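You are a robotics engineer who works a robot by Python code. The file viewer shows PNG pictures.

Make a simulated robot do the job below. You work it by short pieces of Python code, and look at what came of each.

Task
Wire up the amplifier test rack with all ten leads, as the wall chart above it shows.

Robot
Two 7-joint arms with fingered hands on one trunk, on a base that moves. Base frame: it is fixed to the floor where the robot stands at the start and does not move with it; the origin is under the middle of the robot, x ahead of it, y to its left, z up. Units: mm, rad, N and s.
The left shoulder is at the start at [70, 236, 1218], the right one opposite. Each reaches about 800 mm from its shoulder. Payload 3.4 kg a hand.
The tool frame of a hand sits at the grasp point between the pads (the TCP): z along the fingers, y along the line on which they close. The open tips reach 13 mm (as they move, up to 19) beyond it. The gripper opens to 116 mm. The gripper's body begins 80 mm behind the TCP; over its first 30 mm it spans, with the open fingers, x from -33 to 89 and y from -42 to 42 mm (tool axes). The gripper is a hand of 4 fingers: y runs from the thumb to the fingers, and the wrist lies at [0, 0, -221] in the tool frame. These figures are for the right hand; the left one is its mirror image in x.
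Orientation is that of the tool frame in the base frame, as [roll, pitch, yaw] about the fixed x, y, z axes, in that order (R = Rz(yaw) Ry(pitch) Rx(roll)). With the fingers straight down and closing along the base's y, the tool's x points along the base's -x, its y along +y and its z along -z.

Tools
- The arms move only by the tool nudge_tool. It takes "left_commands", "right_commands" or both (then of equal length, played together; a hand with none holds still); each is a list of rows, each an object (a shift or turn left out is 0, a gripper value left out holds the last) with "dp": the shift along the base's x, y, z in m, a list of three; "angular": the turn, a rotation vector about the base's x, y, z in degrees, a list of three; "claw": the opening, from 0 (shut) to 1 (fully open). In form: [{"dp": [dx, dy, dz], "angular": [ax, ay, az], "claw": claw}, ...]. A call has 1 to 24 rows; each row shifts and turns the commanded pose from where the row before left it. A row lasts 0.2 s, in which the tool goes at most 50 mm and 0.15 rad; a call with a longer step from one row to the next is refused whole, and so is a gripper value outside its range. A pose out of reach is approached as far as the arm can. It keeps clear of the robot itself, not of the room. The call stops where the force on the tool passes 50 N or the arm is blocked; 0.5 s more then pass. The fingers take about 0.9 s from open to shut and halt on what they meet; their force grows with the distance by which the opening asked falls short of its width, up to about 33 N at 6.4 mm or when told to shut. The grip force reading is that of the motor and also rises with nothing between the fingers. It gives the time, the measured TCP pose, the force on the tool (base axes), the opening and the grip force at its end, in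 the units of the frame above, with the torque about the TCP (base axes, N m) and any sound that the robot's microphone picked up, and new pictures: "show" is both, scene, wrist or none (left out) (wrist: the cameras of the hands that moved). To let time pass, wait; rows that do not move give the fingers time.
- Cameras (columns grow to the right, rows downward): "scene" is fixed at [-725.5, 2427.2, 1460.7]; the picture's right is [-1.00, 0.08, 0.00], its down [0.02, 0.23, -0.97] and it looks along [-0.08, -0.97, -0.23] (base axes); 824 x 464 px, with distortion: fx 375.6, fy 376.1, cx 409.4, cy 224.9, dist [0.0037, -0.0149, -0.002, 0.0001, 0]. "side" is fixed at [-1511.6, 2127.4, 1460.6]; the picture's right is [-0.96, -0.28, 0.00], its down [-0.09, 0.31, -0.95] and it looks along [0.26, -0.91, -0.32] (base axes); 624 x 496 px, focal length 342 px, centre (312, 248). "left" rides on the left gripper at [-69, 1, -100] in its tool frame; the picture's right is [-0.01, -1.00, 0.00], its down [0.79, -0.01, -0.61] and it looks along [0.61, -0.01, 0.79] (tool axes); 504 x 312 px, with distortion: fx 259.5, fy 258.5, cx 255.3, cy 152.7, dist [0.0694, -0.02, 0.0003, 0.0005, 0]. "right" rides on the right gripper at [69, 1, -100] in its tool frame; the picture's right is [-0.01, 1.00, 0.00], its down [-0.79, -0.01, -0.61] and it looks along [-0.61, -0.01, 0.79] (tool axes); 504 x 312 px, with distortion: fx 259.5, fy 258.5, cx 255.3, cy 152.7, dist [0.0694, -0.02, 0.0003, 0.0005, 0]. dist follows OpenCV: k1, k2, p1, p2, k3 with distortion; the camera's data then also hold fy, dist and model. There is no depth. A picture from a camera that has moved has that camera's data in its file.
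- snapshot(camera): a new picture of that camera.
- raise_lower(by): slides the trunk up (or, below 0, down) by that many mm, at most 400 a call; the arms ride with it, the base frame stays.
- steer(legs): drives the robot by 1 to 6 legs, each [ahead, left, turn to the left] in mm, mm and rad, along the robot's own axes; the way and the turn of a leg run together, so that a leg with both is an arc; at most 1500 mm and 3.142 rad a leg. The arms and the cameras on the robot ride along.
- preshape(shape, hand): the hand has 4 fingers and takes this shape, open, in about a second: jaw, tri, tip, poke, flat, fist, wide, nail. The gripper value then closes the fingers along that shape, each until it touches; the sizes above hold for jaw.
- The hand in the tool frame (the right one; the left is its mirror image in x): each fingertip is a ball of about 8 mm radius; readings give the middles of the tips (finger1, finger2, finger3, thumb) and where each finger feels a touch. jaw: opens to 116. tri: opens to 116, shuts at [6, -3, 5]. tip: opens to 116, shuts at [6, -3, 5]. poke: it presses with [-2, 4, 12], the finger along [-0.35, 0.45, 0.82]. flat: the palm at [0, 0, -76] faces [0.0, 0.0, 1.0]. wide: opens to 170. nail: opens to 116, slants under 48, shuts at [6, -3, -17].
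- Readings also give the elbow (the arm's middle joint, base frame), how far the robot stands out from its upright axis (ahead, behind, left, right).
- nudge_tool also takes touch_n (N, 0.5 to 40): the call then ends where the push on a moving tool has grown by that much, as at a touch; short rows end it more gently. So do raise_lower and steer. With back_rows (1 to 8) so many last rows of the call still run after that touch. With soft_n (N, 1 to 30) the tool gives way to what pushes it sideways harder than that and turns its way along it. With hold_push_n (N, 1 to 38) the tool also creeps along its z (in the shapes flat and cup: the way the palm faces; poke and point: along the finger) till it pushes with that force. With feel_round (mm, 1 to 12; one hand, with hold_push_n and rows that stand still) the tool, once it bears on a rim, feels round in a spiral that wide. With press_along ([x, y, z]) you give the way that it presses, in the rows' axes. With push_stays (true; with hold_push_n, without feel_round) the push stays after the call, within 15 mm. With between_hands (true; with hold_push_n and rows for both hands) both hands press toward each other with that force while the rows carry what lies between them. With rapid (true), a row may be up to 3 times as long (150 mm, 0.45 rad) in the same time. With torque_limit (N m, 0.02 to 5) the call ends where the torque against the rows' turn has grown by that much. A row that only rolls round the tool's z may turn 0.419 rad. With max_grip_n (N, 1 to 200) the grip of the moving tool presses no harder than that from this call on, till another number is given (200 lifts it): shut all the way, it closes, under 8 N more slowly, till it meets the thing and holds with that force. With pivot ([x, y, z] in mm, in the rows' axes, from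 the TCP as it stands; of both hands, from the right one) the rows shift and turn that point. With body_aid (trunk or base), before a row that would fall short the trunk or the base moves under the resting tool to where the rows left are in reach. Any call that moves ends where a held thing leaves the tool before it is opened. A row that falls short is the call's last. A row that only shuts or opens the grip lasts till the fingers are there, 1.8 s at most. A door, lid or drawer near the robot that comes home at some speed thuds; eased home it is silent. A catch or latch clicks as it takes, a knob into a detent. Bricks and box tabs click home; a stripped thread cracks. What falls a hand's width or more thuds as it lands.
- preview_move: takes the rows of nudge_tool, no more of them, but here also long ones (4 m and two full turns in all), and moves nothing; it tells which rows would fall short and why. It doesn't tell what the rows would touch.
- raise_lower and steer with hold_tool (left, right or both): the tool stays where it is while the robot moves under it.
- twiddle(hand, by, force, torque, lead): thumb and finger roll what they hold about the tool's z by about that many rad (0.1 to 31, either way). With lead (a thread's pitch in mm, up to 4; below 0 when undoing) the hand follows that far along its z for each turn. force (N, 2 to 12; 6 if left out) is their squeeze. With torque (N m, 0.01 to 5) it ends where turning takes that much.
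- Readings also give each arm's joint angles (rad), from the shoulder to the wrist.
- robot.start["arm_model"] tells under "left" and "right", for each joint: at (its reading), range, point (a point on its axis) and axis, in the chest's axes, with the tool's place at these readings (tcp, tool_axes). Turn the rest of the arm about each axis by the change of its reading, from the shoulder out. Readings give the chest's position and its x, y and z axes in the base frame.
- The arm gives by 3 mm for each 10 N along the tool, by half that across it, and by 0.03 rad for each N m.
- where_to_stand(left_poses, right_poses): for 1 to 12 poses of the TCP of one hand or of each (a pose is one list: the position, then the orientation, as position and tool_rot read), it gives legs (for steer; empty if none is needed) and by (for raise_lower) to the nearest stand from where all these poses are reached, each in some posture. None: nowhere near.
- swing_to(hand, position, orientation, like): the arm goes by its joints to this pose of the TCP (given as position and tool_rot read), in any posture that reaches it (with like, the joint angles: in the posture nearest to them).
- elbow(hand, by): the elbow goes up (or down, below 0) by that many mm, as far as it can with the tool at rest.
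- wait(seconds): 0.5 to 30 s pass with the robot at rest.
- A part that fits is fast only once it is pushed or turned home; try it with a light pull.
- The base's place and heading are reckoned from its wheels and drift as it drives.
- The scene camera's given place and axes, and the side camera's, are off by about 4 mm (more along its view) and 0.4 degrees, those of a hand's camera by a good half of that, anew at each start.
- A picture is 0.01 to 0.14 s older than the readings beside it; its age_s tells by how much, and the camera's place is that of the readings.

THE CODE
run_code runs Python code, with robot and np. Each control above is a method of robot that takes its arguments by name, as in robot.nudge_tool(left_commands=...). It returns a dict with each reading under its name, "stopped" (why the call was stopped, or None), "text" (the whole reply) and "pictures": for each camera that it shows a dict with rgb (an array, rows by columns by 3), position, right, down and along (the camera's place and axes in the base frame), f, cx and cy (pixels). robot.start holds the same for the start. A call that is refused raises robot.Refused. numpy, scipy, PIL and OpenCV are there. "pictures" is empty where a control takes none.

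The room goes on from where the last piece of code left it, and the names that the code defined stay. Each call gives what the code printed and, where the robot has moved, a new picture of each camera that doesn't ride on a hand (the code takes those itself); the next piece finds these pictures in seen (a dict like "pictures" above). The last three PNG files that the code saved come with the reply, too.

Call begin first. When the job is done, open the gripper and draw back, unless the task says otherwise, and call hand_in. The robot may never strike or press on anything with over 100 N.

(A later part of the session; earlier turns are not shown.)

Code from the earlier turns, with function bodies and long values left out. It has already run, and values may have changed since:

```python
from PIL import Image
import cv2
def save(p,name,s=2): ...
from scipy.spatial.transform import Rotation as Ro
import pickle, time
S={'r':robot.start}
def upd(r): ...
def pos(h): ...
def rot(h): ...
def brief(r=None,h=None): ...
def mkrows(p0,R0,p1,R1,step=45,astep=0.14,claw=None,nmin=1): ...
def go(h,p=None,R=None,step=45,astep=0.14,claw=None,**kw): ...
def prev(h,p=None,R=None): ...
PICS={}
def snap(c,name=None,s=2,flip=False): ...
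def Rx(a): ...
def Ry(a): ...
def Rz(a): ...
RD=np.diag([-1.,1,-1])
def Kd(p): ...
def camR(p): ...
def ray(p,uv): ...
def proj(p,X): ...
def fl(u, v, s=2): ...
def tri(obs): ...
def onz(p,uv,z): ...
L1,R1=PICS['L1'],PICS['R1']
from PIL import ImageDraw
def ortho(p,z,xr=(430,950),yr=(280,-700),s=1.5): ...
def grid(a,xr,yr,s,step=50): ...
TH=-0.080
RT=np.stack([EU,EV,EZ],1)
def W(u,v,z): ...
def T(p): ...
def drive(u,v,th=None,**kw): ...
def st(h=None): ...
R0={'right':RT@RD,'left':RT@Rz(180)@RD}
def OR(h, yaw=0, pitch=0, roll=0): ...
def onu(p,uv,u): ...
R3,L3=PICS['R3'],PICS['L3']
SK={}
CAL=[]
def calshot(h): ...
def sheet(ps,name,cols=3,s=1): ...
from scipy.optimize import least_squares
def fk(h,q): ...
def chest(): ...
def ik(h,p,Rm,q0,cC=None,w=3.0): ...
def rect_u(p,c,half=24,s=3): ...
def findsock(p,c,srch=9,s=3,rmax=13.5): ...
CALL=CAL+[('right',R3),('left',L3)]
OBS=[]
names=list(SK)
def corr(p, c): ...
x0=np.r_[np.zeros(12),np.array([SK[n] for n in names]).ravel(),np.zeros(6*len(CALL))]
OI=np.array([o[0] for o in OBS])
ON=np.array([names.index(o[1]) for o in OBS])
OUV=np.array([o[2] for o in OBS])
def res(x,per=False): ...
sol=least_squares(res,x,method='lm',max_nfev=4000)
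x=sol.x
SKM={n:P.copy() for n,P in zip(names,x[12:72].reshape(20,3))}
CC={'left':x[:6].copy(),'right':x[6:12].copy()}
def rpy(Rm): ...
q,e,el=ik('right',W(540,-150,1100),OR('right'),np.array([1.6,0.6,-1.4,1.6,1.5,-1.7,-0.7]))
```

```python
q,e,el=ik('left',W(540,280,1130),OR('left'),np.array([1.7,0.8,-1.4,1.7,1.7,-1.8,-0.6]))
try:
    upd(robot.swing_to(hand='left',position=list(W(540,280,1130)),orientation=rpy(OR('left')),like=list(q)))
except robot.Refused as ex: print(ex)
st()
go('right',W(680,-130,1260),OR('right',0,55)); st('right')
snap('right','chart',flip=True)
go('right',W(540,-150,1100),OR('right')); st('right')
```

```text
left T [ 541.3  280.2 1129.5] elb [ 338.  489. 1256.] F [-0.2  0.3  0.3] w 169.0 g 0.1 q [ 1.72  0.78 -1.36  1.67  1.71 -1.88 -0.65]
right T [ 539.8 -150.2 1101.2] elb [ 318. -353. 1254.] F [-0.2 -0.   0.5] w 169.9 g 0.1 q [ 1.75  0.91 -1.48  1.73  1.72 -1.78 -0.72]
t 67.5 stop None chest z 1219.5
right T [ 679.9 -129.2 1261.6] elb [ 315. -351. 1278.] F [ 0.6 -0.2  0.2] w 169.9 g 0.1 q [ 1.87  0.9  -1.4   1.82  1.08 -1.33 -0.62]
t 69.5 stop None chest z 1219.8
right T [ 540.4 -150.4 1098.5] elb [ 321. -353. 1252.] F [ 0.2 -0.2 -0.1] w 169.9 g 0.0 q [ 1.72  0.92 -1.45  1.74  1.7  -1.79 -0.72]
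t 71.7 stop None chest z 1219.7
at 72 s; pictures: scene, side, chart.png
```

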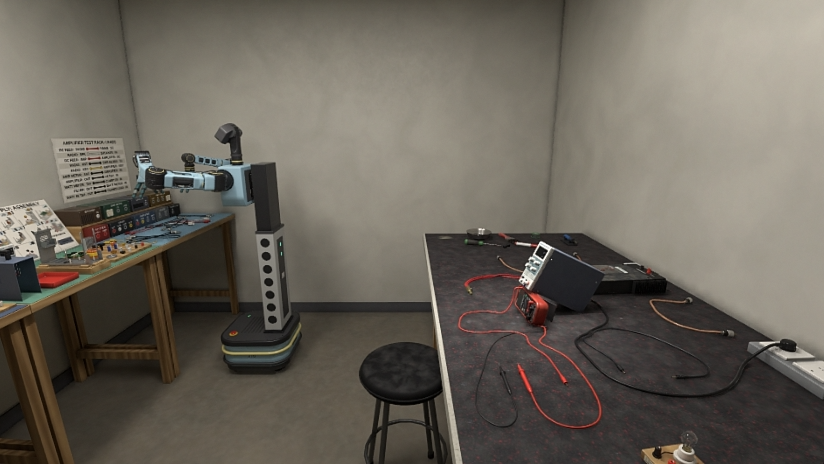

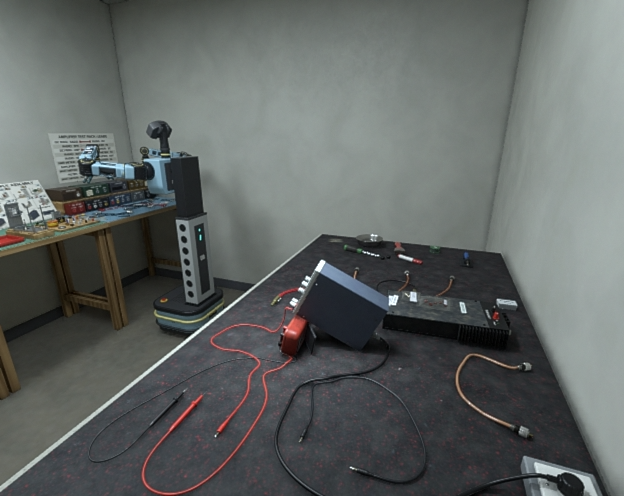

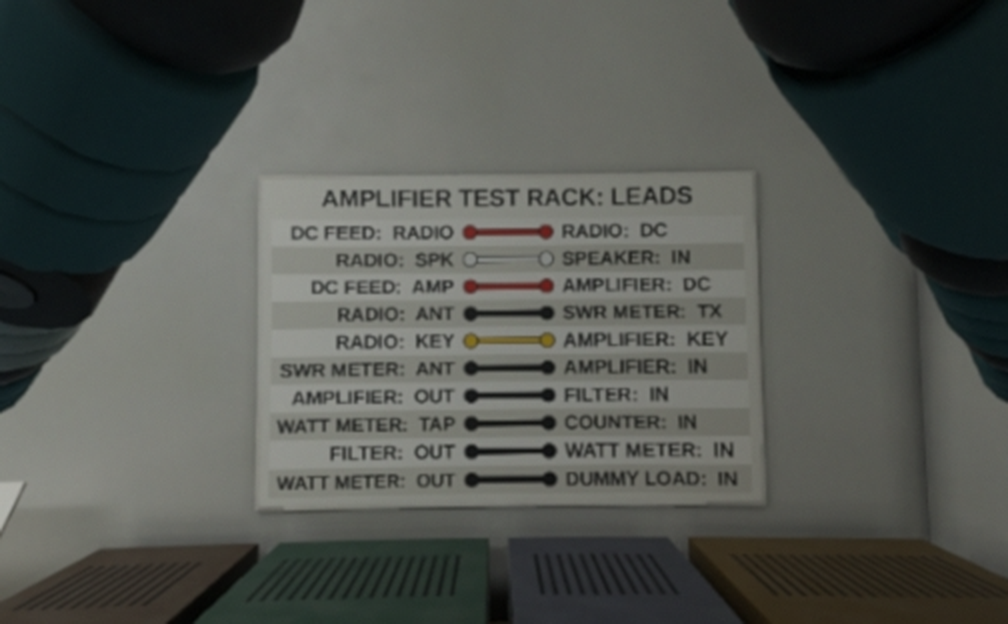

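```python
PL0={'M1a':(587,-226,-165),'M1b':(603,-258,-165),'M2a':(693,-85,95),'M2b':(653,-85,95),'M3a':(785,-470,-87),'M3b':(740,-460,-87),'RBa':(510,-292,-180),'RBb':(510,-327,-180),'Wa':(548,-398,-135),'Wb':(572,-428,-135),'RAa':(862,0,85),'RAb':(825,8,85),'Ra':(585,-495,-182),'Rb':(578,-535,-182),'L1a':(590,-10,-122),'L1b':(550,15,-122),'L2a':(775,135,10),'L2b':(778,92,10),'Ya':(845,208,3),'Yb':(843,168,3)}
def feas(h,u,v,z,yaw,ub,vb,zc):
    cC=(W(ub+3,vb,zc),RT)
    q7=-0.7+np.radians(yaw)*(-1 if h=='right' else 1)
    if q7>3.3: q7-=2*np.pi
    if q7<-3.3: q7+=2*np.pi
    return ik(h,W(u,v,z),OR(h,yaw),np.array([1.3,0.6,-1.1,1.6,1.5,-1.6,q7]),cC,w=2.0)
for ub,vb,zc in [(370,-70,1240),(340,-70,1220)]:
    print('base',ub,vb,zc)
    for n,P in SKM.items():
        h='left' if P[1]>vb else 'right'
        q,e,el=feas(h,P[0]-37,P[1],P[2]+5,0,ub,vb,zc); print(n,h,np.round(q,1),round(e,1),np.round(el))
for ub,vb,zc in [(370,-70,1330),(220,-70,1270)]:
    print('base',ub,vb,zc)
    for n,(x_,y_,yaw) in PL0.items():
        P=T([x_,y_,0]); P=P-22*np.array([np.cos(np.radians(yaw)),np.sin(np.radians(yaw)),0])
        h='left' if P[1]>vb else 'right'
        q,e,el=feas(h,P[0],P[1],880,yaw,ub,vb,zc); print(n,h,np.round(P[:2]),np.round(q,1),round(e,1),np.round(el))
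```

```text
base 370 -70 1240
F_RADIO left [ 1.1  1.  -1.3  1.6  1.3 -1.5 -1. ] 0.0 [ 596.  381. 1166.]
F_AMP left [ 1.1  0.9 -1.3  1.6  1.3 -1.5 -0.9] 0.0 [ 616.  363. 1158.]
R_DC left [ 1.1  0.7 -1.3  1.6  1.2 -1.5 -0.7] 0.0 [ 643.  329. 1149.]
R_SPK left [ 1.1  0.6 -1.4  1.6  1.2 -1.5 -0.6] 0.0 [ 662.  300. 1145.]
R_ANT left [ 1.2  0.5 -1.4  1.5  1.2 -1.5 -0.6] 0.0 [ 678.  266. 1142.]
R_KEY left [ 1.2  0.3 -1.4  1.4  1.2 -1.5 -0.5] 0.0 [ 690.  225. 1142.]
A_DC right [ 1.2  0.2 -1.4  1.3  1.2 -1.5 -0.5] 0.0 [ 695. -339. 1143.]
A_KEY right [ 1.2  0.4 -1.4  1.4  1.2 -1.5 -0.5] 0.0 [ 685. -382. 1142.]
SPK_IN left [ 1.3  0.7 -1.2  1.3  1.3 -1.7 -0.9] 0.0 [ 669.  312. 1192.]
S_TX left [ 1.4  0.2 -1.3  1.1  1.3 -1.7 -0.7] 0.0 [ 710.  198. 1197.]
S_ANT right [ 1.4  0.1 -1.3  1.   1.3 -1.7 -0.7] 0.0 [ 712. -300. 1202.]
A_IN right [ 1.1  0.5 -1.4  1.5  1.2 -1.5 -0.6] 0.0 [ 669. -421. 1144.]
A_OUT right [ 1.1  0.7 -1.3  1.6  1.2 -1.5 -0.7] 0.0 [ 650. -457. 1148.]
FI_IN right [ 1.1  0.9 -1.3  1.6  1.3 -1.5 -0.9] 0.0 [ 619. -496. 1158.]
FI_OUT right [ 1.1  1.  -1.3  1.6  1.3 -1.5 -1. ] 0.0 [ 594. -521. 1168.]
D_IN right [ 1.1  1.1 -1.2  1.4  1.4 -1.4 -1.3] 0.0 [ 573. -537. 1178.]
C_IN right [ 1.3  0.6 -1.3  1.3  1.3 -1.7 -0.9] 0.0 [ 671. -445. 1193.]
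W_TAP right [ 1.3  0.8 -1.2  1.3  1.4 -1.7 -1.1] 0.0 [ 647. -480. 1196.]
W_IN right [ 1.3  0.9 -1.2  1.3  1.4 -1.7 -1.2] 0.0 [ 633. -496. 1199.]
W_OUT right [ 1.3  0.9 -1.2  1.2  1.4 -1.7 -1.4] 0.0 [ 623. -506. 1203.]
base 340 -70 1220
F_RADIO left [ 1.1  0.9 -1.3  1.4  1.3 -1.5 -1.1] 0.0 [ 587.  366. 1149.]
F_AMP left [ 1.2  0.8 -1.3  1.5  1.3 -1.5 -0.9] 0.0 [ 604.  347. 1144.]
R_DC left [ 1.2  0.7 -1.3  1.5  1.3 -1.6 -0.8] 0.0 [ 628.  313. 1138.]
R_SPK left [ 1.2  0.5 -1.3  1.4  1.3 -1.6 -0.7] 0.0 [ 645.  284. 1136.]
R_ANT left [ 1.2  0.4 -1.4  1.3  1.2 -1.6 -0.7] 0.0 [ 658.  250. 1135.]
R_KEY left [ 1.2  0.3 -1.4  1.2  1.2 -1.6 -0.6] 0.0 [ 669.  209. 1136.]
A_DC right [ 1.2  0.2 -1.4  1.2  1.2 -1.6 -0.6] 0.0 [ 672. -322. 1138.]
A_KEY right [ 1.2  0.3 -1.4  1.3  1.2 -1.6 -0.6] 0.0 [ 664. -366. 1136.]
SPK_IN left [ 1.4  0.5 -1.3  1.1  1.3 -1.7 -1. ] 0.0 [ 656.  286. 1186.]
S_TX left [ 1.5  0.1 -1.3  0.9  1.3 -1.7 -0.8] 0.1 [ 684.  168. 1196.]
S_ANT right [ 1.5 -0.  -1.3  0.7  1.3 -1.7 -0.8] 0.1 [ 681. -264. 1203.]
A_IN right [ 1.2  0.5 -1.3  1.4  1.2 -1.6 -0.7] 0.0 [ 651. -405. 1136.]
A_OUT right [ 1.2  0.6 -1.3  1.5  1.3 -1.6 -0.8] 0.0 [ 634. -441. 1138.]
FI_IN right [ 1.2  0.8 -1.3  1.5  1.3 -1.5 -0.9] 0.0 [ 607. -480. 1144.]
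FI_OUT right [ 1.1  0.9 -1.3  1.4  1.3 -1.5 -1.1] 0.0 [ 585. -505. 1151.]
D_IN right [ 1.1  1.  -1.2  1.3  1.4 -1.5 -1.3] 0.0 [ 567. -522. 1158.]
C_IN right [ 1.4  0.5 -1.3  1.1  1.3 -1.7 -1. ] 0.0 [ 657. -420. 1187.]
W_TAP right [ 1.4  0.7 -1.2  1.1  1.3 -1.7 -1.2] 0.0 [ 638. -455. 1189.]
W_IN right [ 1.4  0.7 -1.2  1.1  1.3 -1.7 -1.3] 0.0 [ 628. -470. 1191.]
W_OUT right [ 1.4  0.8 -1.2  0.9  1.3 -1.7 -1.5] 0.1 [ 622. -478. 1196.]
base 370 -70 1330
M1a right [ 624. -173.] [ 0.7  0.7 -1.6  2.2  0.7 -1.4  2.8] 0.1 [ 583. -468. 1162.]
M1b right [ 643. -203.] [ 0.7  0.8 -1.6  2.2  0.7 -1.4  2.7] 0.1 [ 574. -490. 1178.]
M2a left [699. -51.] [ 0.8  0.4 -1.6  1.8  0.9 -1.5  1.5] 0.0 [ 639.  243. 1156.]
M2b left [660. -54.] [ 0.8  0.4 -1.6  1.9  0.8 -1.5  1.6] 0.0 [ 629.  246. 1146.]
M3a right [ 819. -384.] [ 0.9  1.  -1.4  1.6  1.2 -1.2  0.6] 0.0 [ 576. -519. 1226.]
M3b right [ 773. -377.] [ 0.8  1.1 -1.4  1.8  1.1 -1.1  0.7] 0.0 [ 552. -538. 1237.]
RBa right [ 554. -250.] [ 0.4  1.1 -1.5  2.4  0.5 -1.4  3. ] 0.1 [ 495. -535. 1192.]
RBb right [ 557. -285.] [ 0.6  1.2 -1.7  2.4  0.5 -1.2  3. ] 0.1 [ 499. -554. 1232.]
Wa right [ 594. -337.] [ 0.7  1.4 -1.6  2.3  0.7 -1.1  2. ] 0.1 [ 486. -568. 1268.]
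Wb right [ 620. -365.] [ 0.7  1.4 -1.6  2.3  0.8 -1.   1.9] 0.1 [ 483. -571. 1279.]
RAa left [857.  47.] [ 1.   0.4 -1.5  1.3  1.1 -1.3  0.8] 0.0 [ 658.  260. 1191.]
RAb left [820.  52.] [ 0.9  0.5 -1.5  1.5  1.  -1.3  0.9] 0.0 [ 644.  285. 1188.]
Ra right [ 645. -447.] [ 0.8  1.6 -1.6  2.1  1.1 -0.9  2.3] 0.1 [ 461. -578. 1307.]
Rb right [ 641. -488.] [ 0.8  1.6 -1.6  2.   1.2 -0.8  2.2] 0.1 [ 449. -579. 1320.]
L1a left [601.  56.] [ 0.7  0.8 -1.6  2.3  0.6 -1.4 -2.2] 0.1 [ 565.  351. 1168.]
L1b left [559.  78.] [ 0.6  0.9 -1.7  2.4  0.5 -1.4 -2.1] 0.1 [ 539.  373. 1176.]
L2a left [740. 193.] [ 0.8  1.1 -1.5  1.9  1.  -1.2 -0.5] 0.0 [ 553.  397. 1229.]
L2b left [746. 150.] [ 0.8  1.  -1.5  1.9  1.  -1.3 -0.4] 0.0 [ 575.  376. 1212.]
Ya left [804. 274.] [ 0.9  1.1 -1.4  1.6  1.2 -1.1 -1. ] 0.0 [ 559.  397. 1235.]
Yb left [805. 234.] [ 0.9  1.  -1.4  1.6  1.2 -1.2 -0.8] 0.0 [ 572.  385. 1226.]
base 220 -70 1270
M1a right [ 624. -173.] [ 1.   0.6 -1.4  1.8  1.1 -1.5  2.5] 0.0 [ 490. -443. 1143.]
M1b right [ 643. -203.] [ 1.   0.7 -1.4  1.8  1.1 -1.5  2.4] 0.0 [ 483. -458. 1150.]
M2a left [699. -51.] [ 1.1  0.2 -1.5  1.3  1.1 -1.5  1.2] 0.0 [ 535.  201. 1149.]
M2b left [660. -54.] [ 1.1  0.3 -1.5  1.5  1.1 -1.5  1.3] 0.0 [ 527.  217. 1141.]
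M3a right [ 819. -384.] [ 1.2  0.5 -1.3  0.7  1.3 -1.3  0.1] 0.1 [ 525. -413. 1178.]
M3b right [ 773. -377.] [ 1.1  0.7 -1.3  1.1  1.3 -1.4  0.3] 0.0 [ 491. -466. 1174.]
RBa right [ 554. -250.] [ 0.9  1.  -1.4  2.2  1.  -1.4  2.8] 0.0 [ 425. -519. 1164.]
RBb right [ 557. -285.] [ 0.9  1.1 -1.4  2.2  1.  -1.4  2.7] 0.0 [ 405. -537. 1180.]
Wa right [ 594. -337.] [ 0.9  1.2 -1.4  2.1  1.1 -1.3  1.7] 0.0 [ 394. -548. 1196.]
Wb right [ 620. -365.] [ 0.9  1.2 -1.4  1.9  1.2 -1.3  1.6] 0.0 [ 396. -548. 1198.]
RAa left [857.  47.] [ 1.2 -0.1 -1.3  0.2  1.2 -1.2  0.2] 16.7 [ 548.  113. 1191.]
RAb left [820.  52.] [ 1.2  0.1 -1.4  0.6  1.2 -1.4  0.4] 0.1 [ 548.  169. 1176.]
Ra right [ 645. -447.] [ 0.9  1.3 -1.3  1.7  1.3 -1.2  2.1] 0.0 [ 382. -557. 1211.]
Rb right [ 641. -488.] [ 0.9  1.3 -1.3  1.7  1.4 -1.2  2. ] 0.0 [ 370. -563. 1219.]
L1a left [601.  56.] [ 1.   0.7 -1.4  2.   1.  -1.5 -2.5] 0.0 [ 473.  329. 1144.]
L1b left [559.  78.] [ 0.9  0.9 -1.5  2.1  1.  -1.5 -2.4] 0.0 [ 447.  357. 1148.]
L2a left [740. 193.] [ 1.1  0.8 -1.3  1.4  1.2 -1.4 -0.8] 0.0 [ 481.  338. 1169.]
L2b left [746. 150.] [ 1.1  0.7 -1.4  1.3  1.2 -1.4 -0.7] 0.0 [ 498.  314. 1165.]
Ya left [804. 274.] [ 1.1  0.6 -1.3  0.8  1.3 -1.3 -1.3] 0.1 [ 510.  304. 1177.]
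Yb left [805. 234.] [ 1.1  0.6 -1.3  0.9  1.3 -1.4 -1.2] 0.1 [ 515.  293. 1174.]
at 72 s; pictures: none, as the robot has not moved
```

```python
CH=PICS['chart']
for a,b in [((255,510),(311,277)),((767,502),(712,277))]:
    X,e=tri([(corr(CH,CC['right']),fl(*a)),(corr(R1,CC['right']),fl(*b))]); print(T(X),e)
print('corner',onu(corr(CH,CC['right']),fl(925,450),T(X)[0]))
_snap=snap
def snap(c,name=None,s=2,flip=True):
    p=corr(robot.snapshot(camera=c)['pictures'][c],CC[c]); p['h']=c
    p['tp']=pos(c); p['tR']=rot(c)
    if name:
        PICS[name]=p
        Image.fromarray(p['rgb']).rotate(180).resize((504*s,312*s),Image.LANCZOS).save(name+'.png')
    return p
# world offset: W(u,v,z) maps rack frame to the odometry frame
OFF=np.zeros(3)
def W(u,v,z): return RT@np.array([u,v,z],float)+OFF
def T(p): return RT.T@(np.array(p,float)-OFF)
def TV(v): return RT.T@np.array(v,float)
def WW(X): return np.array(X,float)@RT.T+OFF
def onu(p,uv,u):
    o,v=ray(p,uv); o=T(o);v=TV(v); return o+v*(u-o[0])/v[0]
def ont(p,uv,z):
    o,v=ray(p,uv); o=T(o);v=TV(v); return o+v*(z-o[2])/v[2]
def rect_u(p,c,half=24,s=3):
    n=int(2*half*s)+1; g=(np.arange(n)-(n-1)/2)/s
    V,Z=np.meshgrid(c[1]-g,c[2]-g)
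    uv=proj(p,WW(np.stack([np.full(V.size,c[0]),V.ravel(),Z.ravel()],1))).astype(np.float32).reshape(n,n,2)
    ok=(uv[...,0]>0)&(uv[...,0]<503)&(uv[...,1]>0)&(uv[...,1]<311)
    return cv2.remap(p['rgb'],uv[...,0],uv[...,1],cv2.INTER_CUBIC),ok
_fs=findsock
def findsock2(p,c,srch=9):
    f=_fs(p,c,srch)
    if f is None: return None
    return f[0],proj(p,WW(f[0]))[0],f[2]
USED=set()
def sockobs(p,srch=9,thr=0.78):
    o=[]
    for n,P in SKM.items():
        if n in USED: continue
        f=findsock2(p,P,srch)
        if f and f[2]>thr: o.append((n,f[1],f[0]-P))
    return o
def st(h=None):
    r=S['r']
    for hh in ([h] if h else ['left','right']):
        print(hh,'T',np.round(T(pos(hh)),1),'elb',np.round(T(r[hh+'_elbow'])),'F',np.round(TV(r[hh+'_wrist_force']),1),'w',r[hh+'_width'],'g',r[hh+'_grip_force'],'q',np.round(r[hh+'_joint angles'],2))
    print('t',r['time_s'],'stop',r['stopped'],'chest z',r['chest position'][2])
def drive(u,v,**kw):
    x,y,h=S['r']['robot x, y, heading']
    d=W(u,v,0)[:2]-[x,y]
    legs=[[float(d[0]*np.cos(h)+d[1]*np.sin(h)),float(-d[0]*np.sin(h)+d[1]*np.cos(h)),0]]
    r=upd(robot.steer(legs=legs,**kw)); b=r['robot x, y, heading']
    print('base',np.round(T([b[0],b[1],0])[:2],1),b[2],r['stopped'],r['stands out']); return r
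go('left',W(480,300,1100),OR('left',0,10)); go('right',W(480,-150,1100),OR('right',0,10))
drive(200,-30); drive(345,-30); st()
for h in ['left','right']:
    p=snap(h,h[0].upper()+'4'); print([(n,np.round(d[1:],1)) for n,_,d in sockobs(p,srch=14)])
```

```text
[1163.571  142.717 1071.788] [0.63, 0.63]
[1168.86  -431.449 1072.847] [0.02, 0.02]
corner [1168.86  -605.327 1131.156]
base [201.7 -29. ] -0.079 None [449.0, 263.0, 531.0, 539.0]
base [341.3 -29.9] -0.075 None [451.0, 263.0, 531.0, 539.0]
left T [ 762.4  188.4 1097.3] elb [ 558.  436. 1246.] F [-0.5 -0.1 -0.7] w 169.0 g 0.1 q [ 1.67  1.08 -1.36  2.15  1.62 -1.71 -0.52]
right T [ 763.  -259.5 1097.6] elb [ 550. -501. 1246.] F [-0.1  0.4  0.4] w 169.9 g 0.2 q [ 1.71  1.14 -1.4   2.17  1.63 -1.69 -0.54]
t 78.1 stop None chest z 1224.0
[('R_SPK', array([ 2.8, -1.9])), ('R_ANT', array([ 2.7, -1.7])), ('R_KEY', array([ 2.5, -1.3])), ('A_DC', array([ 2.4, -1.1])), ('SPK_IN', array([ 3.6, -0.9]))]
[('R_ANT', array([ 2.4, -3.3])), ('R_KEY', array([ 1.5, -3.1])), ('A_KEY', array([ 0.7, -2.9])), ('S_ANT', array([ 0.9, -2.3])), ('A_IN', array([ 0.5, -2.8])), ('A_OUT', array([ 0.3, -2.7])), ('FI_IN', array([ 0.2, -2.5])), ('FI_OUT', array([ 0.1, -1.9])), ('D_IN', array([ 0.4, -1.8])), ('C_IN', array([ 0.4, -2.1])), ('W_TAP', array([ 0.3, -2. ])), ('W_IN', array([ 0.4, -2. ])), ('W_OUT', array([ 0.6, -1.8]))]
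at 78 s; pictures: scene, side, L4.png, R4.png
```

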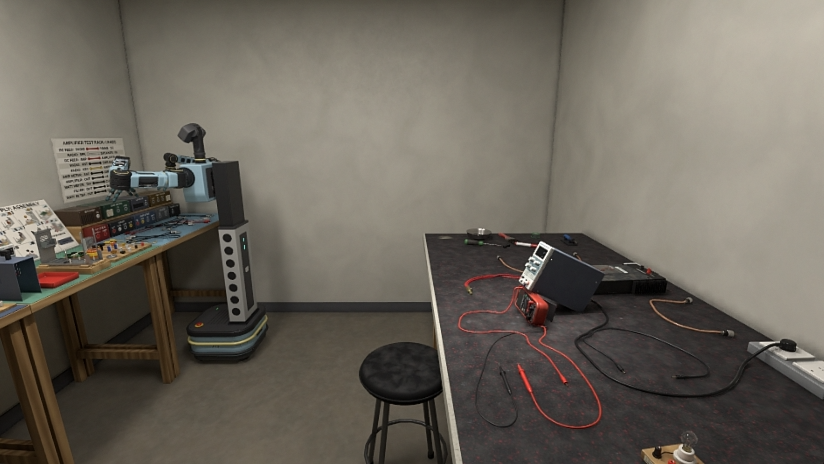

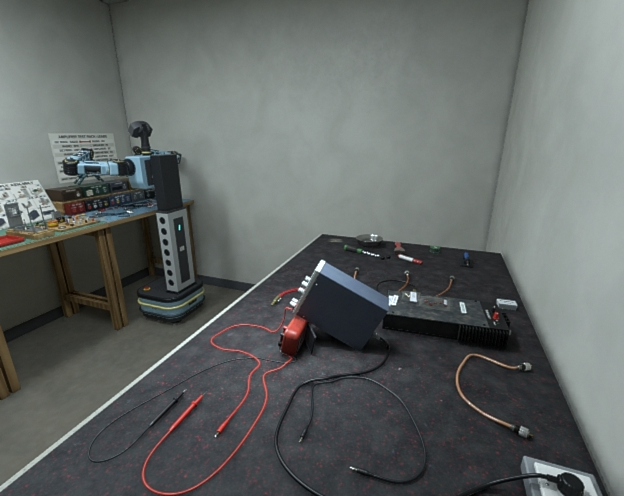

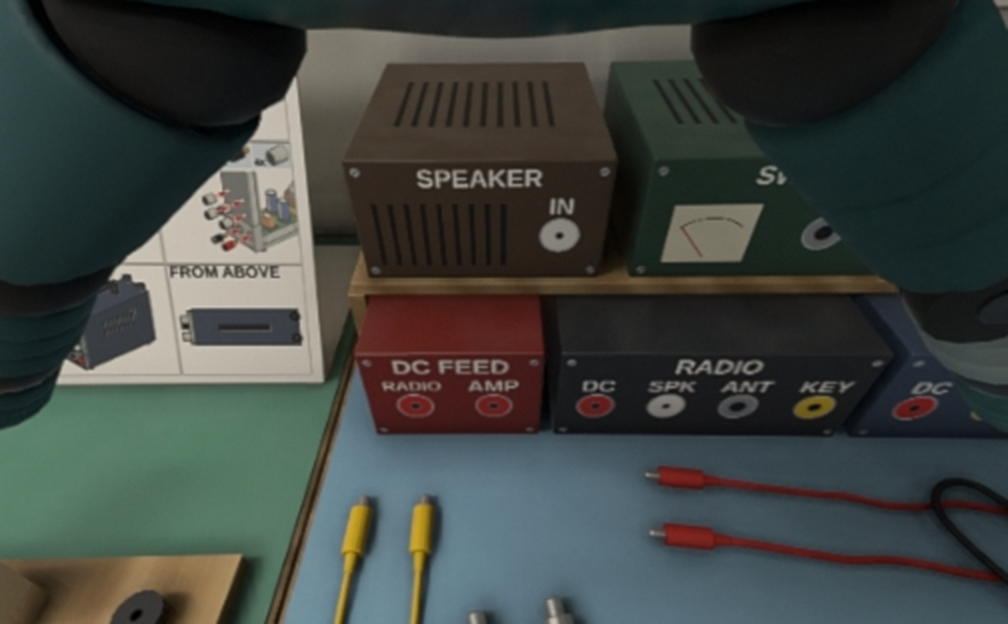

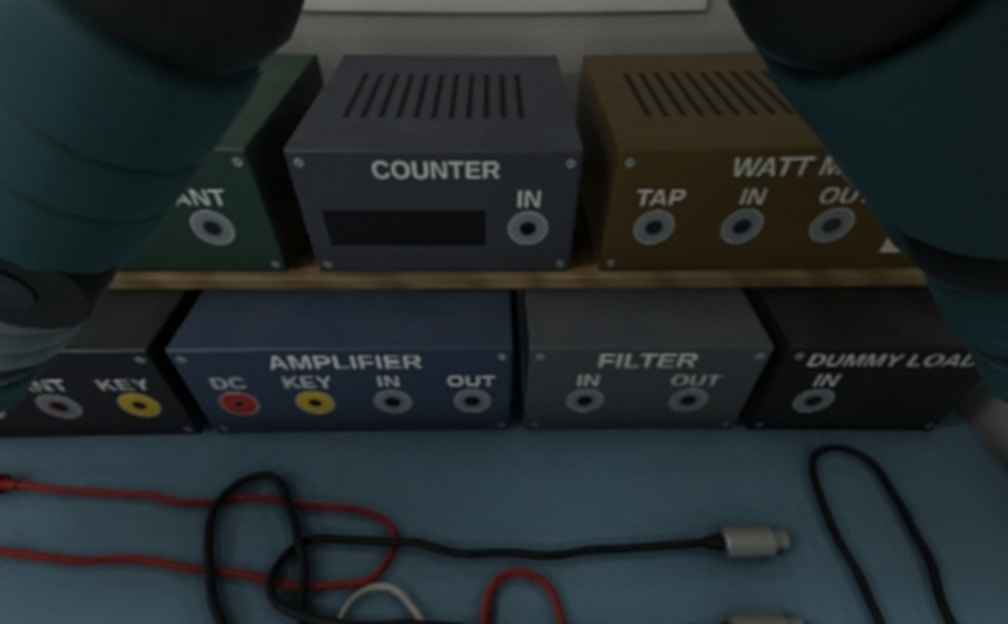

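```python
drive(360,-5)
def localize(ps,apply=True):
    global RT,OFF,R0,TH
    obs=[sockobs(p,srch=12) for p in ps]
    def f(x):
        Rt=Rz(np.degrees(TH+x[3])); c=np.array([900.,-100,0]); base=RT@c+OFF
        r=[]
        for i,(p,o) in enumerate(zip(ps,obs)):
            if not o: continue
            P=(np.array([SKM[n] for n,_,_ in o])-c+x[:3])@Rt.T+base
            r.append(((proj(corr(p,x[4+6*i:10+6*i]),P)-np.array([uv for _,uv,_ in o]))/0.15).ravel())
        pi=x[4:].reshape(-1,6)
        return np.r_[np.concatenate(r),(pi[:,:3]/.0013).ravel(),(pi[:,3:]/.7).ravel(),x[2]/0.5]
    s=least_squares(f,np.zeros(4+6*len(ps)),loss='soft_l1',x_scale=np.r_[1,1,1,.002,np.tile([.002]*3+[1]*3,len(ps))]); x=s.x
    print('loc',x[:4],[len(o) for o in obs],'cost',round(s.cost,1)); 
    if apply:
        c=np.array([900.,-100,0]); base=RT@c+OFF; TH=TH+x[3]; RT=Rz(np.degrees(TH)); OFF=base+RT@(x[:3]-c)
        R0={'right':RT@RD,'left':RT@Rz(180)@RD}
    return x
ps=[]
go('left',W(770,130,1050),OR('left',0,15)); go('right',W(770,-200,1050),OR('right',0,15)); ps+=[snap('left'),snap('right')]
go('left',W(780,100,1000),OR('left',0,15)); go('right',W(780,-280,1000),OR('right',0,15)); ps+=[snap('left'),snap('right')]
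print(localize(ps)[4:].reshape(-1,6)*[1e3,1e3,1e3,1,1,1]); st()
sheet(ps,'cal.png',cols=2)
```

```text
base [358.2  -4.6] -0.074 None [449.0, 263.0, 531.0, 540.0]
loc [-0.762  1.956 -0.015  0.003] [9, 12, 8, 9] cost 5.9
[[-0.707 -0.103  1.01   0.208 -0.325  0.569]
 [ 0.669  0.246 -0.182  0.343  0.277  0.06 ]
 [ 0.187  0.982  1.523 -0.732  0.205 -0.078]
 [ 0.091  0.057  0.325 -0.003 -0.144 -0.583]]
left T [ 781.4   96.9 1000.4] elb [ 652.  396. 1210.] F [ 0.2 -0.9  0.8] w 169.0 g 0.1 q [ 1.54  0.74 -1.56  2.17  1.28 -1.54 -0.14]
right T [ 778.9 -284.   999.5] elb [ 512. -505. 1218.] F [-0.3 -0.7 -0.2] w 169.9 g 0.1 q [ 1.52  1.39 -1.54  2.3   1.34 -1.4  -0.64]
t 84.5 stop None chest z 1220.0
at 85 s; pictures: scene, side, cal.png
```

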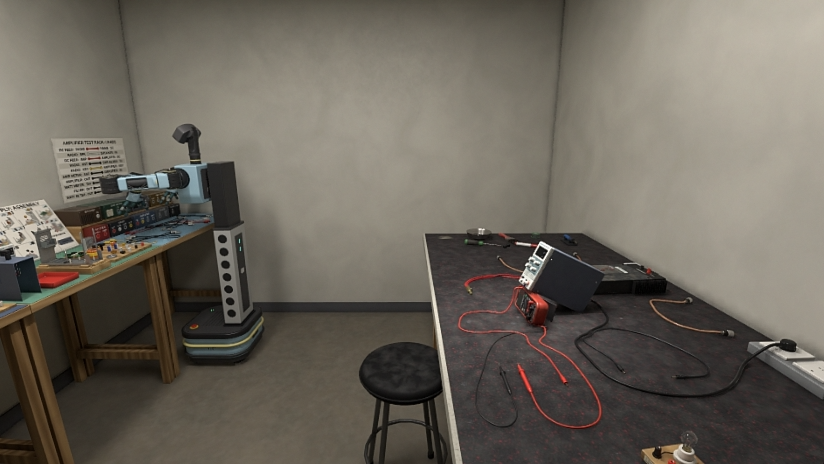

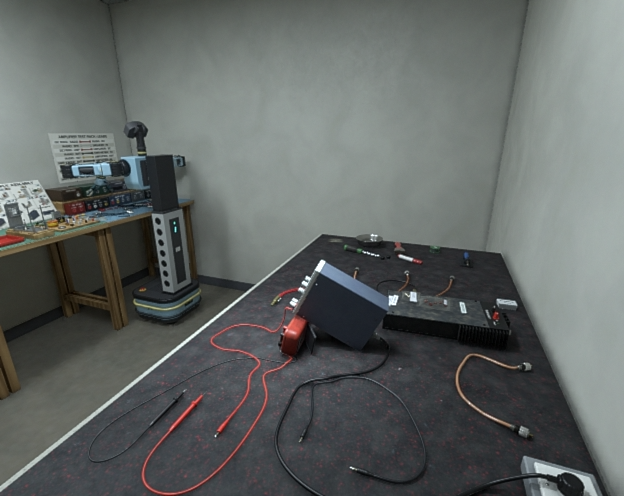

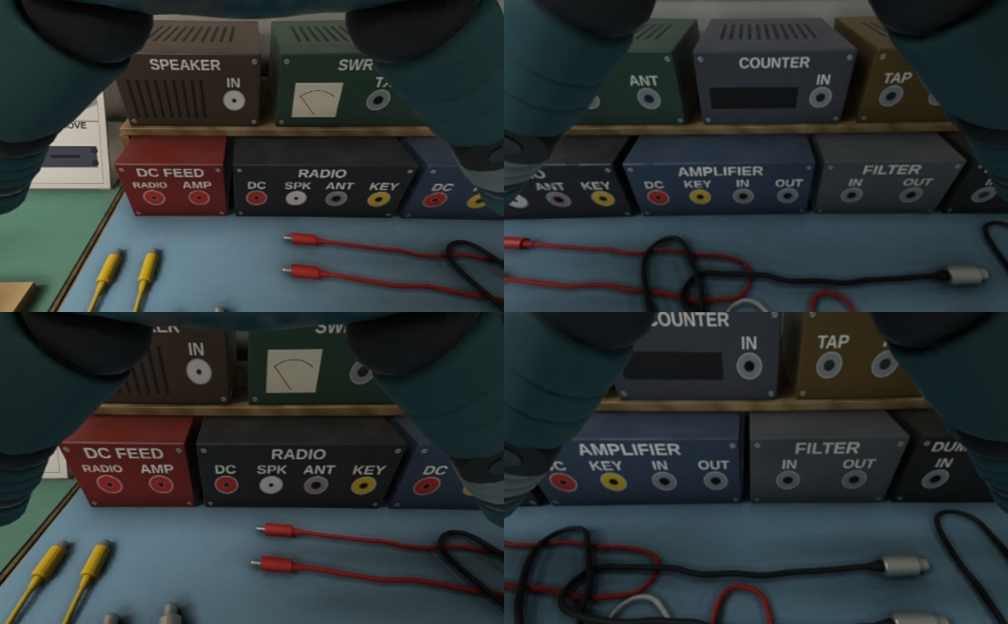

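```python
go('right',W(760,-300,1050),OR('right'))
upd(robot.raise_lower(by=50))
upd(robot.preshape(shape='jaw',hand='left'))
go('left',W(770,70,1000),OR('left'),claw=0.25)
go('left',W(770,70,900),OR('left'))
st('left')
r=upd(robot.nudge_tool(left_commands=[{'dp':[0,0,-0.002]}]*16,touch_n=3))
print(r['text']); st('left')
r=upd(robot.wait(seconds=1)); st('left'); print(r['left_fingertips'])
snap('left','a')
go('left',W(770,70,920))
```

```text
left T [770.5  70.  899.3] elb [ 666.  349. 1193.] F [ 0.3  0.  -0.4] w 30.4 g 0.0 q [ 1.28  0.55 -1.7   1.81  1.25 -1.36 -0.26]
t 90.2 stop None chest z 1271.3
time_s: 93.8
left_position: [772.1, 8.7, 874.0]
left_tool_rot: [3.141, -0.001, -0.079]
left_wrist_force: [0.7, 0.2, 0.3]
left_torque: [-0.01, -0.02, 0.0]
left_width: 30.3
left_grip_force: 0.1
left_shape: jaw
left_fingertips: [[-19.8, 22.4, 4.0], [18.6, 22.1, 3.7], [18.7, -23.3, 5.0], [-19.3, -23.0, 4.5]]
left_joint angles: [1.229, 0.524, -1.726, 1.758, 1.208, -1.314, -0.274]
left_elbow: [689.4, 290.5, 1184.5]
right_position: [733.5, -358.7, 1098.8]
right_tool_rot: [3.141, -0.003, 3.068]
right_wrist_force: [-0.1, 0.3, 0.6]
right_torque: [-0.01, 0.01, -0.01]
right_width: 169.9
right_grip_force: 0.1
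right_shape: wide
right_fingertips: [[19.2, 94.1, -13.3], [-19.0, 94.0, -14.3], [-19.5, -94.4, -14.1], [18.5, -93.8, -12.5]]
right_joint angles: [1.625, 1.312, -1.459, 2.119, 1.669, -1.702, -0.756]
right_elbow: [488.3, -536.3, 1279.9]
left joints allow a turn about the tool's z of: [2.793, -4.189]
trunk travel left (down, up): [-778.0, 162.0]
robot x, y, heading: [356.7, -33.2, -0.074]
stands out: [454.0, 263.0, 411.0, 560.0]
chest position: [360.8, -35.5, 1271.2]
chest axes: [[0.9974, -0.0724, -0.0026], [0.0724, 0.9974, 0.0009], [0.0025, -0.0011, 1.0]]
stopped in row 16 (left hand): the force on the tool changed by as much as was asked; the commanded pose now lies on the row's line, as far along as the tool got
left T [770.2  68.8 874. ] elb [ 666.  343. 1185.] F [0.7 0.3 0.3] w 30.3 g 0.1 q [ 1.23  0.52 -1.73  1.76  1.21 -1.31 -0.27]
t 93.8 stop stopped in row 16 (left hand): the force on the tool changed by as much as was asked; the commanded pose now lies on the row's line, as far along as the tool got chest z 1271.2
left T [770.1  68.9 874.1] elb [ 663.  342. 1182.] F [ 0.5 -0.8  0.1] w 30.3 g 0.1 q [ 1.23  0.52 -1.73  1.76  1.21 -1.31 -0.27]
t 94.8 stop None chest z 1271.3
[[-19.8, 22.4, 4.0], [18.6, 22.1, 3.7], [18.7, -23.3, 5.0], [-19.3, -23.0, 4.5]]
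at 96 s; pictures: scene, side, a.png
```

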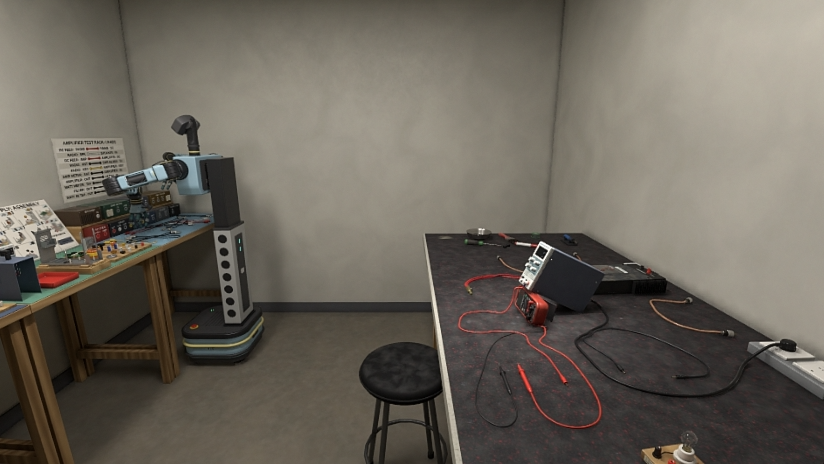

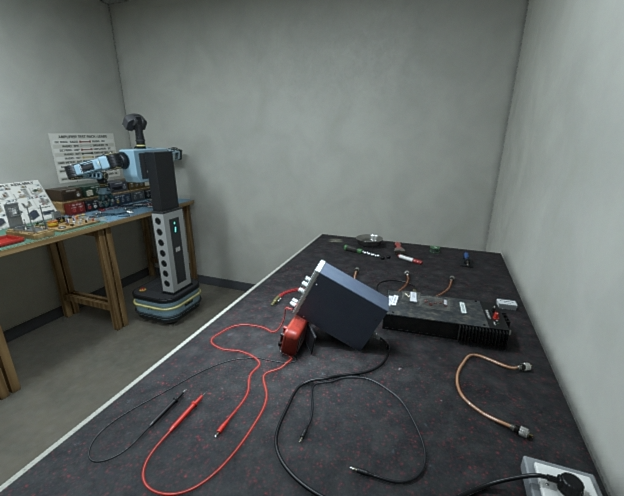

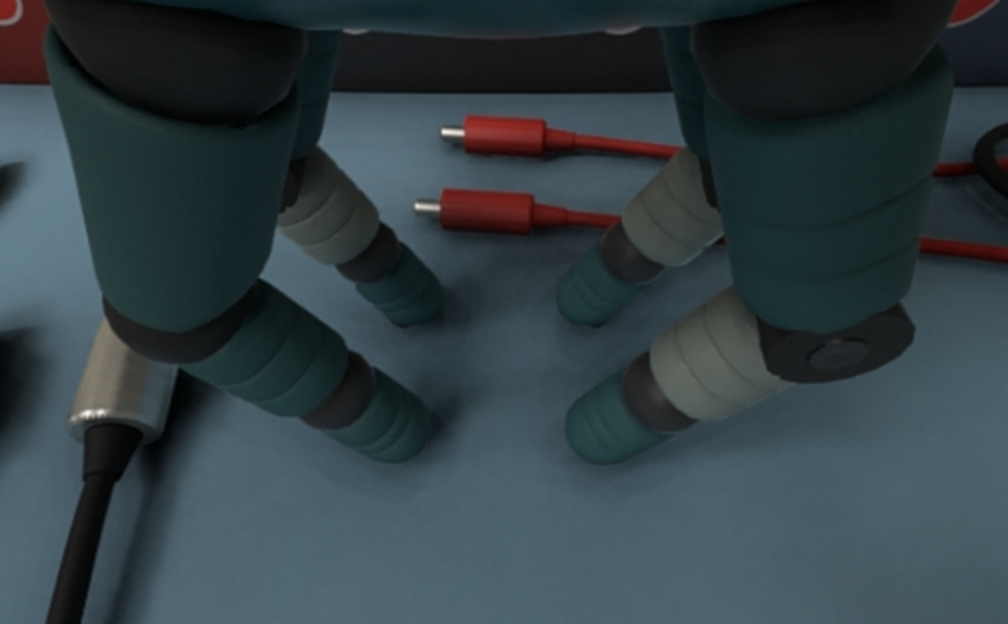

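```python
ZT=861.3
def yawof(h):
    d=TV(rot(h)[:,0]*(-1 if h=='right' else 1)); return np.degrees(np.arctan2(d[1],d[0]))
YAW={'left':0.,'right':0.}
def curyaw(h):
    y=yawof(h); y+=360*round((YAW[h]-y)/360); return y
def mv(h,u=None,v=None,z=None,yaw=None,pitch=0,roll=0,step=40,astep=0.13,claw=None,quiet=False,**kw):
    """move TCP to rack-frame pose; yaw is unwrapped (the turn follows its sign)"""
    p0=pos(h);Rc=rot(h);t0=T(p0); y0=curyaw(h)
    t1=np.array([t0[0] if u is None else u,t0[1] if v is None else v,t0[2] if z is None else z],float)
    yaw=YAW[h] if yaw is None else yaw
    k=max(1,int(np.ceil(abs(yaw-y0)/80))); rows=[]; pa,Ra=p0,Rc
    for i in range(1,k+1):
        pb=W(*(t0+(t1-t0)*i/k)); Rb=OR(h,y0+(yaw-y0)*i/k,pitch*i/k,roll*i/k)
        rows+=mkrows(pa,Ra,pb,Rb,step,astep,claw); pa,Ra=pb,Rb
    for i in range(0,len(rows),24):
        r=upd(robot.nudge_tool(**{h+'_commands':rows[i:i+24]},**kw))
        if r['stopped']:
            if not quiet: print('STOPPED',r['stopped'])
            break
    YAW[h]=yaw
    e=np.linalg.norm(T(pos(h))-t1)
    if e>5 and not quiet: print('OFF TARGET',h,round(e,1),np.round(T(pos(h))),np.round(r[h+'_joint angles'],2))
    return r
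def orth(p,c,z,yaw=0,half=(60,80),s=5,gstep=10,gain=1.5,marks=True):
    """top view centred on c=(u,v); up = direction yaw"""
    a=np.radians(yaw); e1=np.array([np.cos(a),np.sin(a)]); e2=np.array([-np.sin(a),np.cos(a)])
    H=int(2*half[0]*s);Wd=int(2*half[1]*s)
    A,B=np.meshgrid(half[0]-(np.arange(H)+.5)/s,half[1]-(np.arange(Wd)+.5)/s,indexing='ij')
    P=np.array(c[:2])+A.reshape(-1,1)*e1+B.reshape(-1,1)*e2
    uv=proj(p,WW(np.c_[P,np.full(len(P),z)])).astype(np.float32).reshape(H,Wd,2)
    im=cv2.remap(p['rgb'],uv[...,0],uv[...,1],cv2.INTER_CUBIC)
    im=np.clip(im.astype(float)*gain,0,255).astype(np.uint8)
    if not marks: return im
    im=Image.fromarray(im); d=ImageDraw.Draw(im)
    for i in range(-int(half[0]//gstep),int(half[0]//gstep)+1):
        for j in range(-int(half[1]//gstep),int(half[1]//gstep)+1):
            X=(half[1]-j*gstep)*s;Y=(half[0]-i*gstep)*s; k=5 if i==0 and j==0 else 1
            d.line([X-k,Y,X+k,Y],fill=(255,255,0)); d.line([X,Y-k,X,Y+k],fill=(255,255,0))
    return im
mv('left',720,200,1060)
upd(robot.preshape(shape='jaw',hand='right'))
mv('right',720,-120,1040,yaw=60); 
mv('right',699,-60,960,yaw=95); st()
p=snap('right','a'); orth(p,(699,-30),ZT+9,95).save('b.png')
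```

```text
left T [ 721.7  198.4 1057.4] elb [ 575.  462. 1265.] F [ 0.2 -0.2 -0.2] w 30.3 g 0.0 q [ 1.52  1.12 -1.48  2.29  1.58 -1.62 -0.41]
right T [698.5 -58.1 959.8] elb [ 674. -361. 1227.] F [ 0.1 -0.1  0.5] w 115.5 g 0.1 q [ 1.4   0.56 -1.71  2.12  1.32 -1.45 -1.64]
t 102.3 stop None chest z 1273.3
at 102 s; pictures: scene, side, a.png, b.png
```

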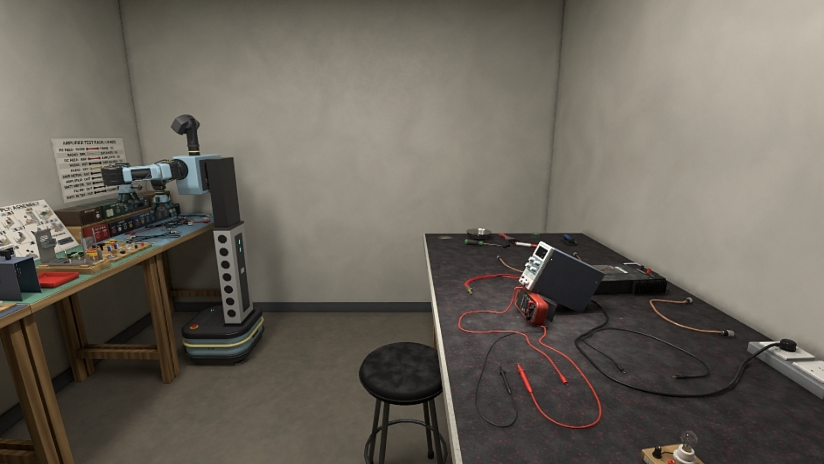

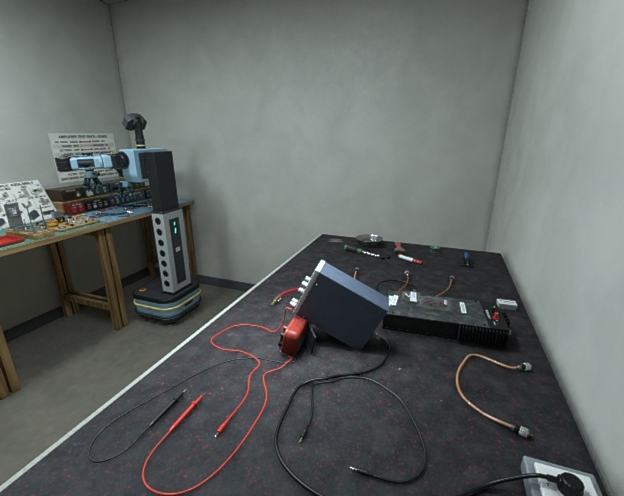

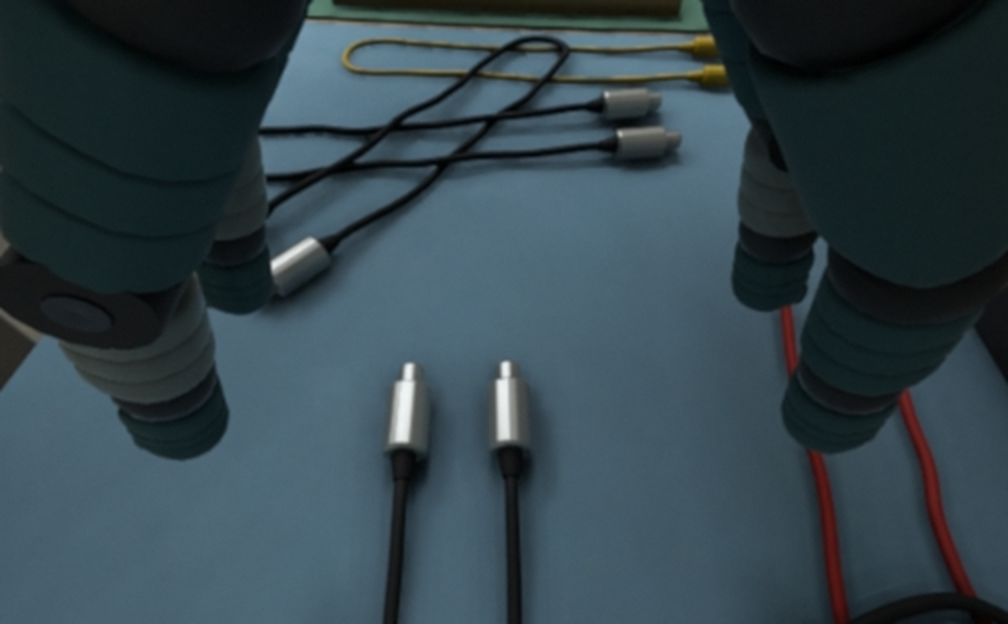

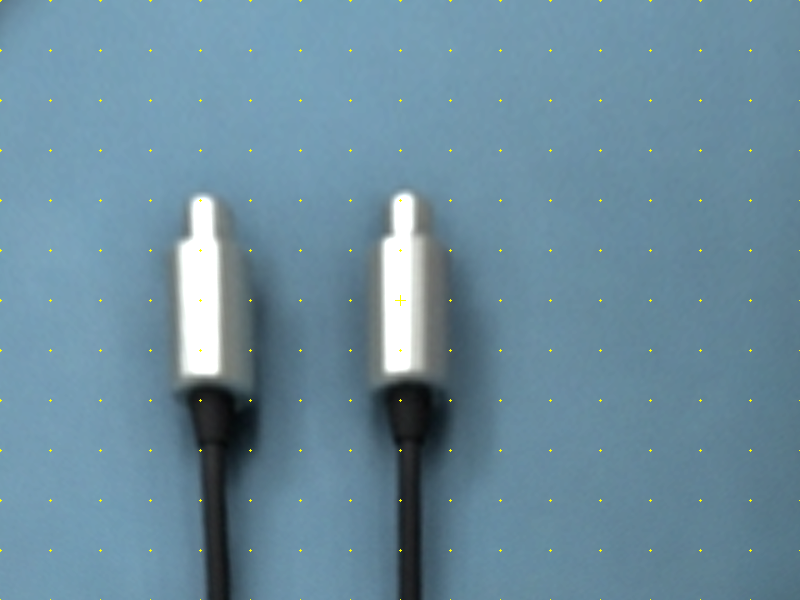

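```python
from scipy.ndimage import map_coordinates, gaussian_filter
from scipy.optimize import minimize
# plug origin = centre of the body's front face; a = unit axis toward the pin
DIM={'k':dict(R=8.,L=30.,r=4.8,l=10.),'r':dict(R=6.3,L=27.,r=2.7,l=10.),'y':dict(R=5.5,L=28.,r=4.,l=8.),'w':dict(R=6.,L=30.,r=1.8,l=14.)}
def contour(cam,P,a,D,n=10):
    """silhouette segments (lists of 3D points) of the plug as seen from cam"""
    a=a/np.linalg.norm(a); w=cam-P; w=w-a*(w@a); dist=np.linalg.norm(w); w/=dist; s=np.cross(a,w)
    segs=[]; behind=(cam-P)@a<0
    for (rad,t0,t1) in [(D['R'],-D['L']+1,-1),(D['r'],3 if behind else 1,D['l']-1)]:
        c=rad/dist; sn=np.sqrt(1-c*c)
        for sg in (1,-1): segs.append(P+np.linspace(t0,t1,n if t0<0 else 4)[:,None]*a+rad*(c*w+sg*sn*s))
    def arc(t,rad,a0,a1,m=5):
        th=np.radians(np.linspace(a0,a1,m)); return P+t*a+rad*(np.cos(th)[:,None]*w+np.sin(th)[:,None]*s)
    segs.append(arc(D['l'],D['r'],-50,50) if behind else arc(D['l'],D['r'],130,230))
    segs.append(arc(0,D['R'],40,75,3)); segs.append(arc(0,D['R'],-75,-40,3))
    segs.append(arc(-D['L'],D['R'],-70,70,7))
    return segs
def prep(p,sg=0.7):
    if 'g' not in p:
        f=np.sqrt(p['rgb'].astype(np.float32)+5)*10
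        p['g']=[[gaussian_filter(f[...,c],sg,order=o) for c in range(3)] for o in ((0,1),(1,0))]
    return p['g']
def escore(p,P,a,D):
    gx,gy=prep(p); segs=contour(np.array(p['position']),P,a,D); uvs=proj(p,np.concatenate(segs)); k=0; U=[];N=[]
    for sgm in segs:
        uv=uvs[k:k+len(sgm)];k+=len(sgm); t=np.gradient(uv,axis=0); t/=np.linalg.norm(t,axis=1)[:,None]+1e-9
        U.append(uv);N.append(np.c_[-t[:,1],t[:,0]])
    U=np.concatenate(U);N=np.concatenate(N); co=[U[:,1],U[:,0]]
    g=np.sqrt(sum((map_coordinates(gx[c],co,order=1)*N[:,0]+map_coordinates(gy[c],co,order=1)*N[:,1])**2 for c in range(3)))
    return np.mean(np.sqrt(g))
def axis(yaw,pit=0):
    y,q=np.radians(yaw),np.radians(pit); return RT@np.array([np.cos(y)*np.cos(q),np.sin(y)*np.cos(q),np.sin(q)])
def overlay(p,P,a,D,half=45,s=6,extra=()):
    c=proj(p,P-a*10)[0]; x0,y0=int(c[0]-half),int(c[1]-half)
    M=np.array([[1/s,0,x0+0.5/s-0.5],[0,1/s,y0+0.5/s-0.5]])
    im=cv2.warpAffine(p['rgb'],M,(2*half*s,2*half*s),flags=cv2.INTER_CUBIC|cv2.WARP_INVERSE_MAP)
    im=Image.fromarray((255*(im/255.)**0.7).astype(np.uint8)); d=ImageDraw.Draw(im)
    for sgm in contour(np.array(p['position']),P,a,D):
        for q in (proj(p,sgm)-[x0,y0]+0.5)*s: d.ellipse([q[0]-1.5,q[1]-1.5,q[0]+1.5,q[1]+1.5],fill=(255,0,255))
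    for X in extra:
        q=(proj(p,X)[0]-[x0,y0]+0.5)*s; d.line([q[0]-6,q[1],q[0]+6,q[1]],fill=(0,255,0)); d.line([q[0],q[1]-6,q[0],q[1]+6],fill=(0,255,0))
    return im.rotate(180)
def fit_table(ps,k,u,v,yaw,rng=4,arng=8,z=None):
    D=DIM[k]; z=ZT+D['R'] if z is None else z
    def f(x):
        a=axis(x[2]); return -sum(escore(p,W(x[0],x[1],z)+a*D['L']/2,a,D) for p in ps)/len(ps)
    c=[(f([u+i,v+j,yaw+t]),u+i,v+j,yaw+t) for i in np.arange(-rng,rng+.1,1.5) for j in np.arange(-rng,rng+.1,1.5) for t in np.arange(-arng,arng+.1,4)]
    c.sort(); best=None
    for cc in c[:4]:
        s=minimize(f,cc[1:],method='Nelder-Mead',options=dict(initial_simplex=np.array(cc[1:])+np.r_[np.zeros((1,3)),np.diag([1,1,2.])],xatol=.05,fatol=1e-3))
        if best is None or s.fun<best.fun: best=s
    x=best.x; a=axis(x[2]); print('plug centre',np.round(x,1),'score',round(-best.fun,2))
    return x,[overlay(p,W(x[0],x[1],z)+a*D['L']/2,a,D) for p in ps]
def row(ims,name):
    Wd=Image.new('RGB',(sum(i.width for i in ims),max(i.height for i in ims))); x=0
    for i in ims: Wd.paste(i,(x,0)); x+=i.width
    Wd.save(name)
p1=PICS['a']
mv('right',699,-60,930,yaw=95); p2=snap('right')
t=time.time(); xp,ims=fit_table([p1,p2],'k',701,-36,96); print(time.time()-t); row(ims,'b.png')
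```

```text
plug centre [703.  -34.2  93.1] score 2.72
1.8729617595672607
at 104 s; pictures: scene, side, b.png
```

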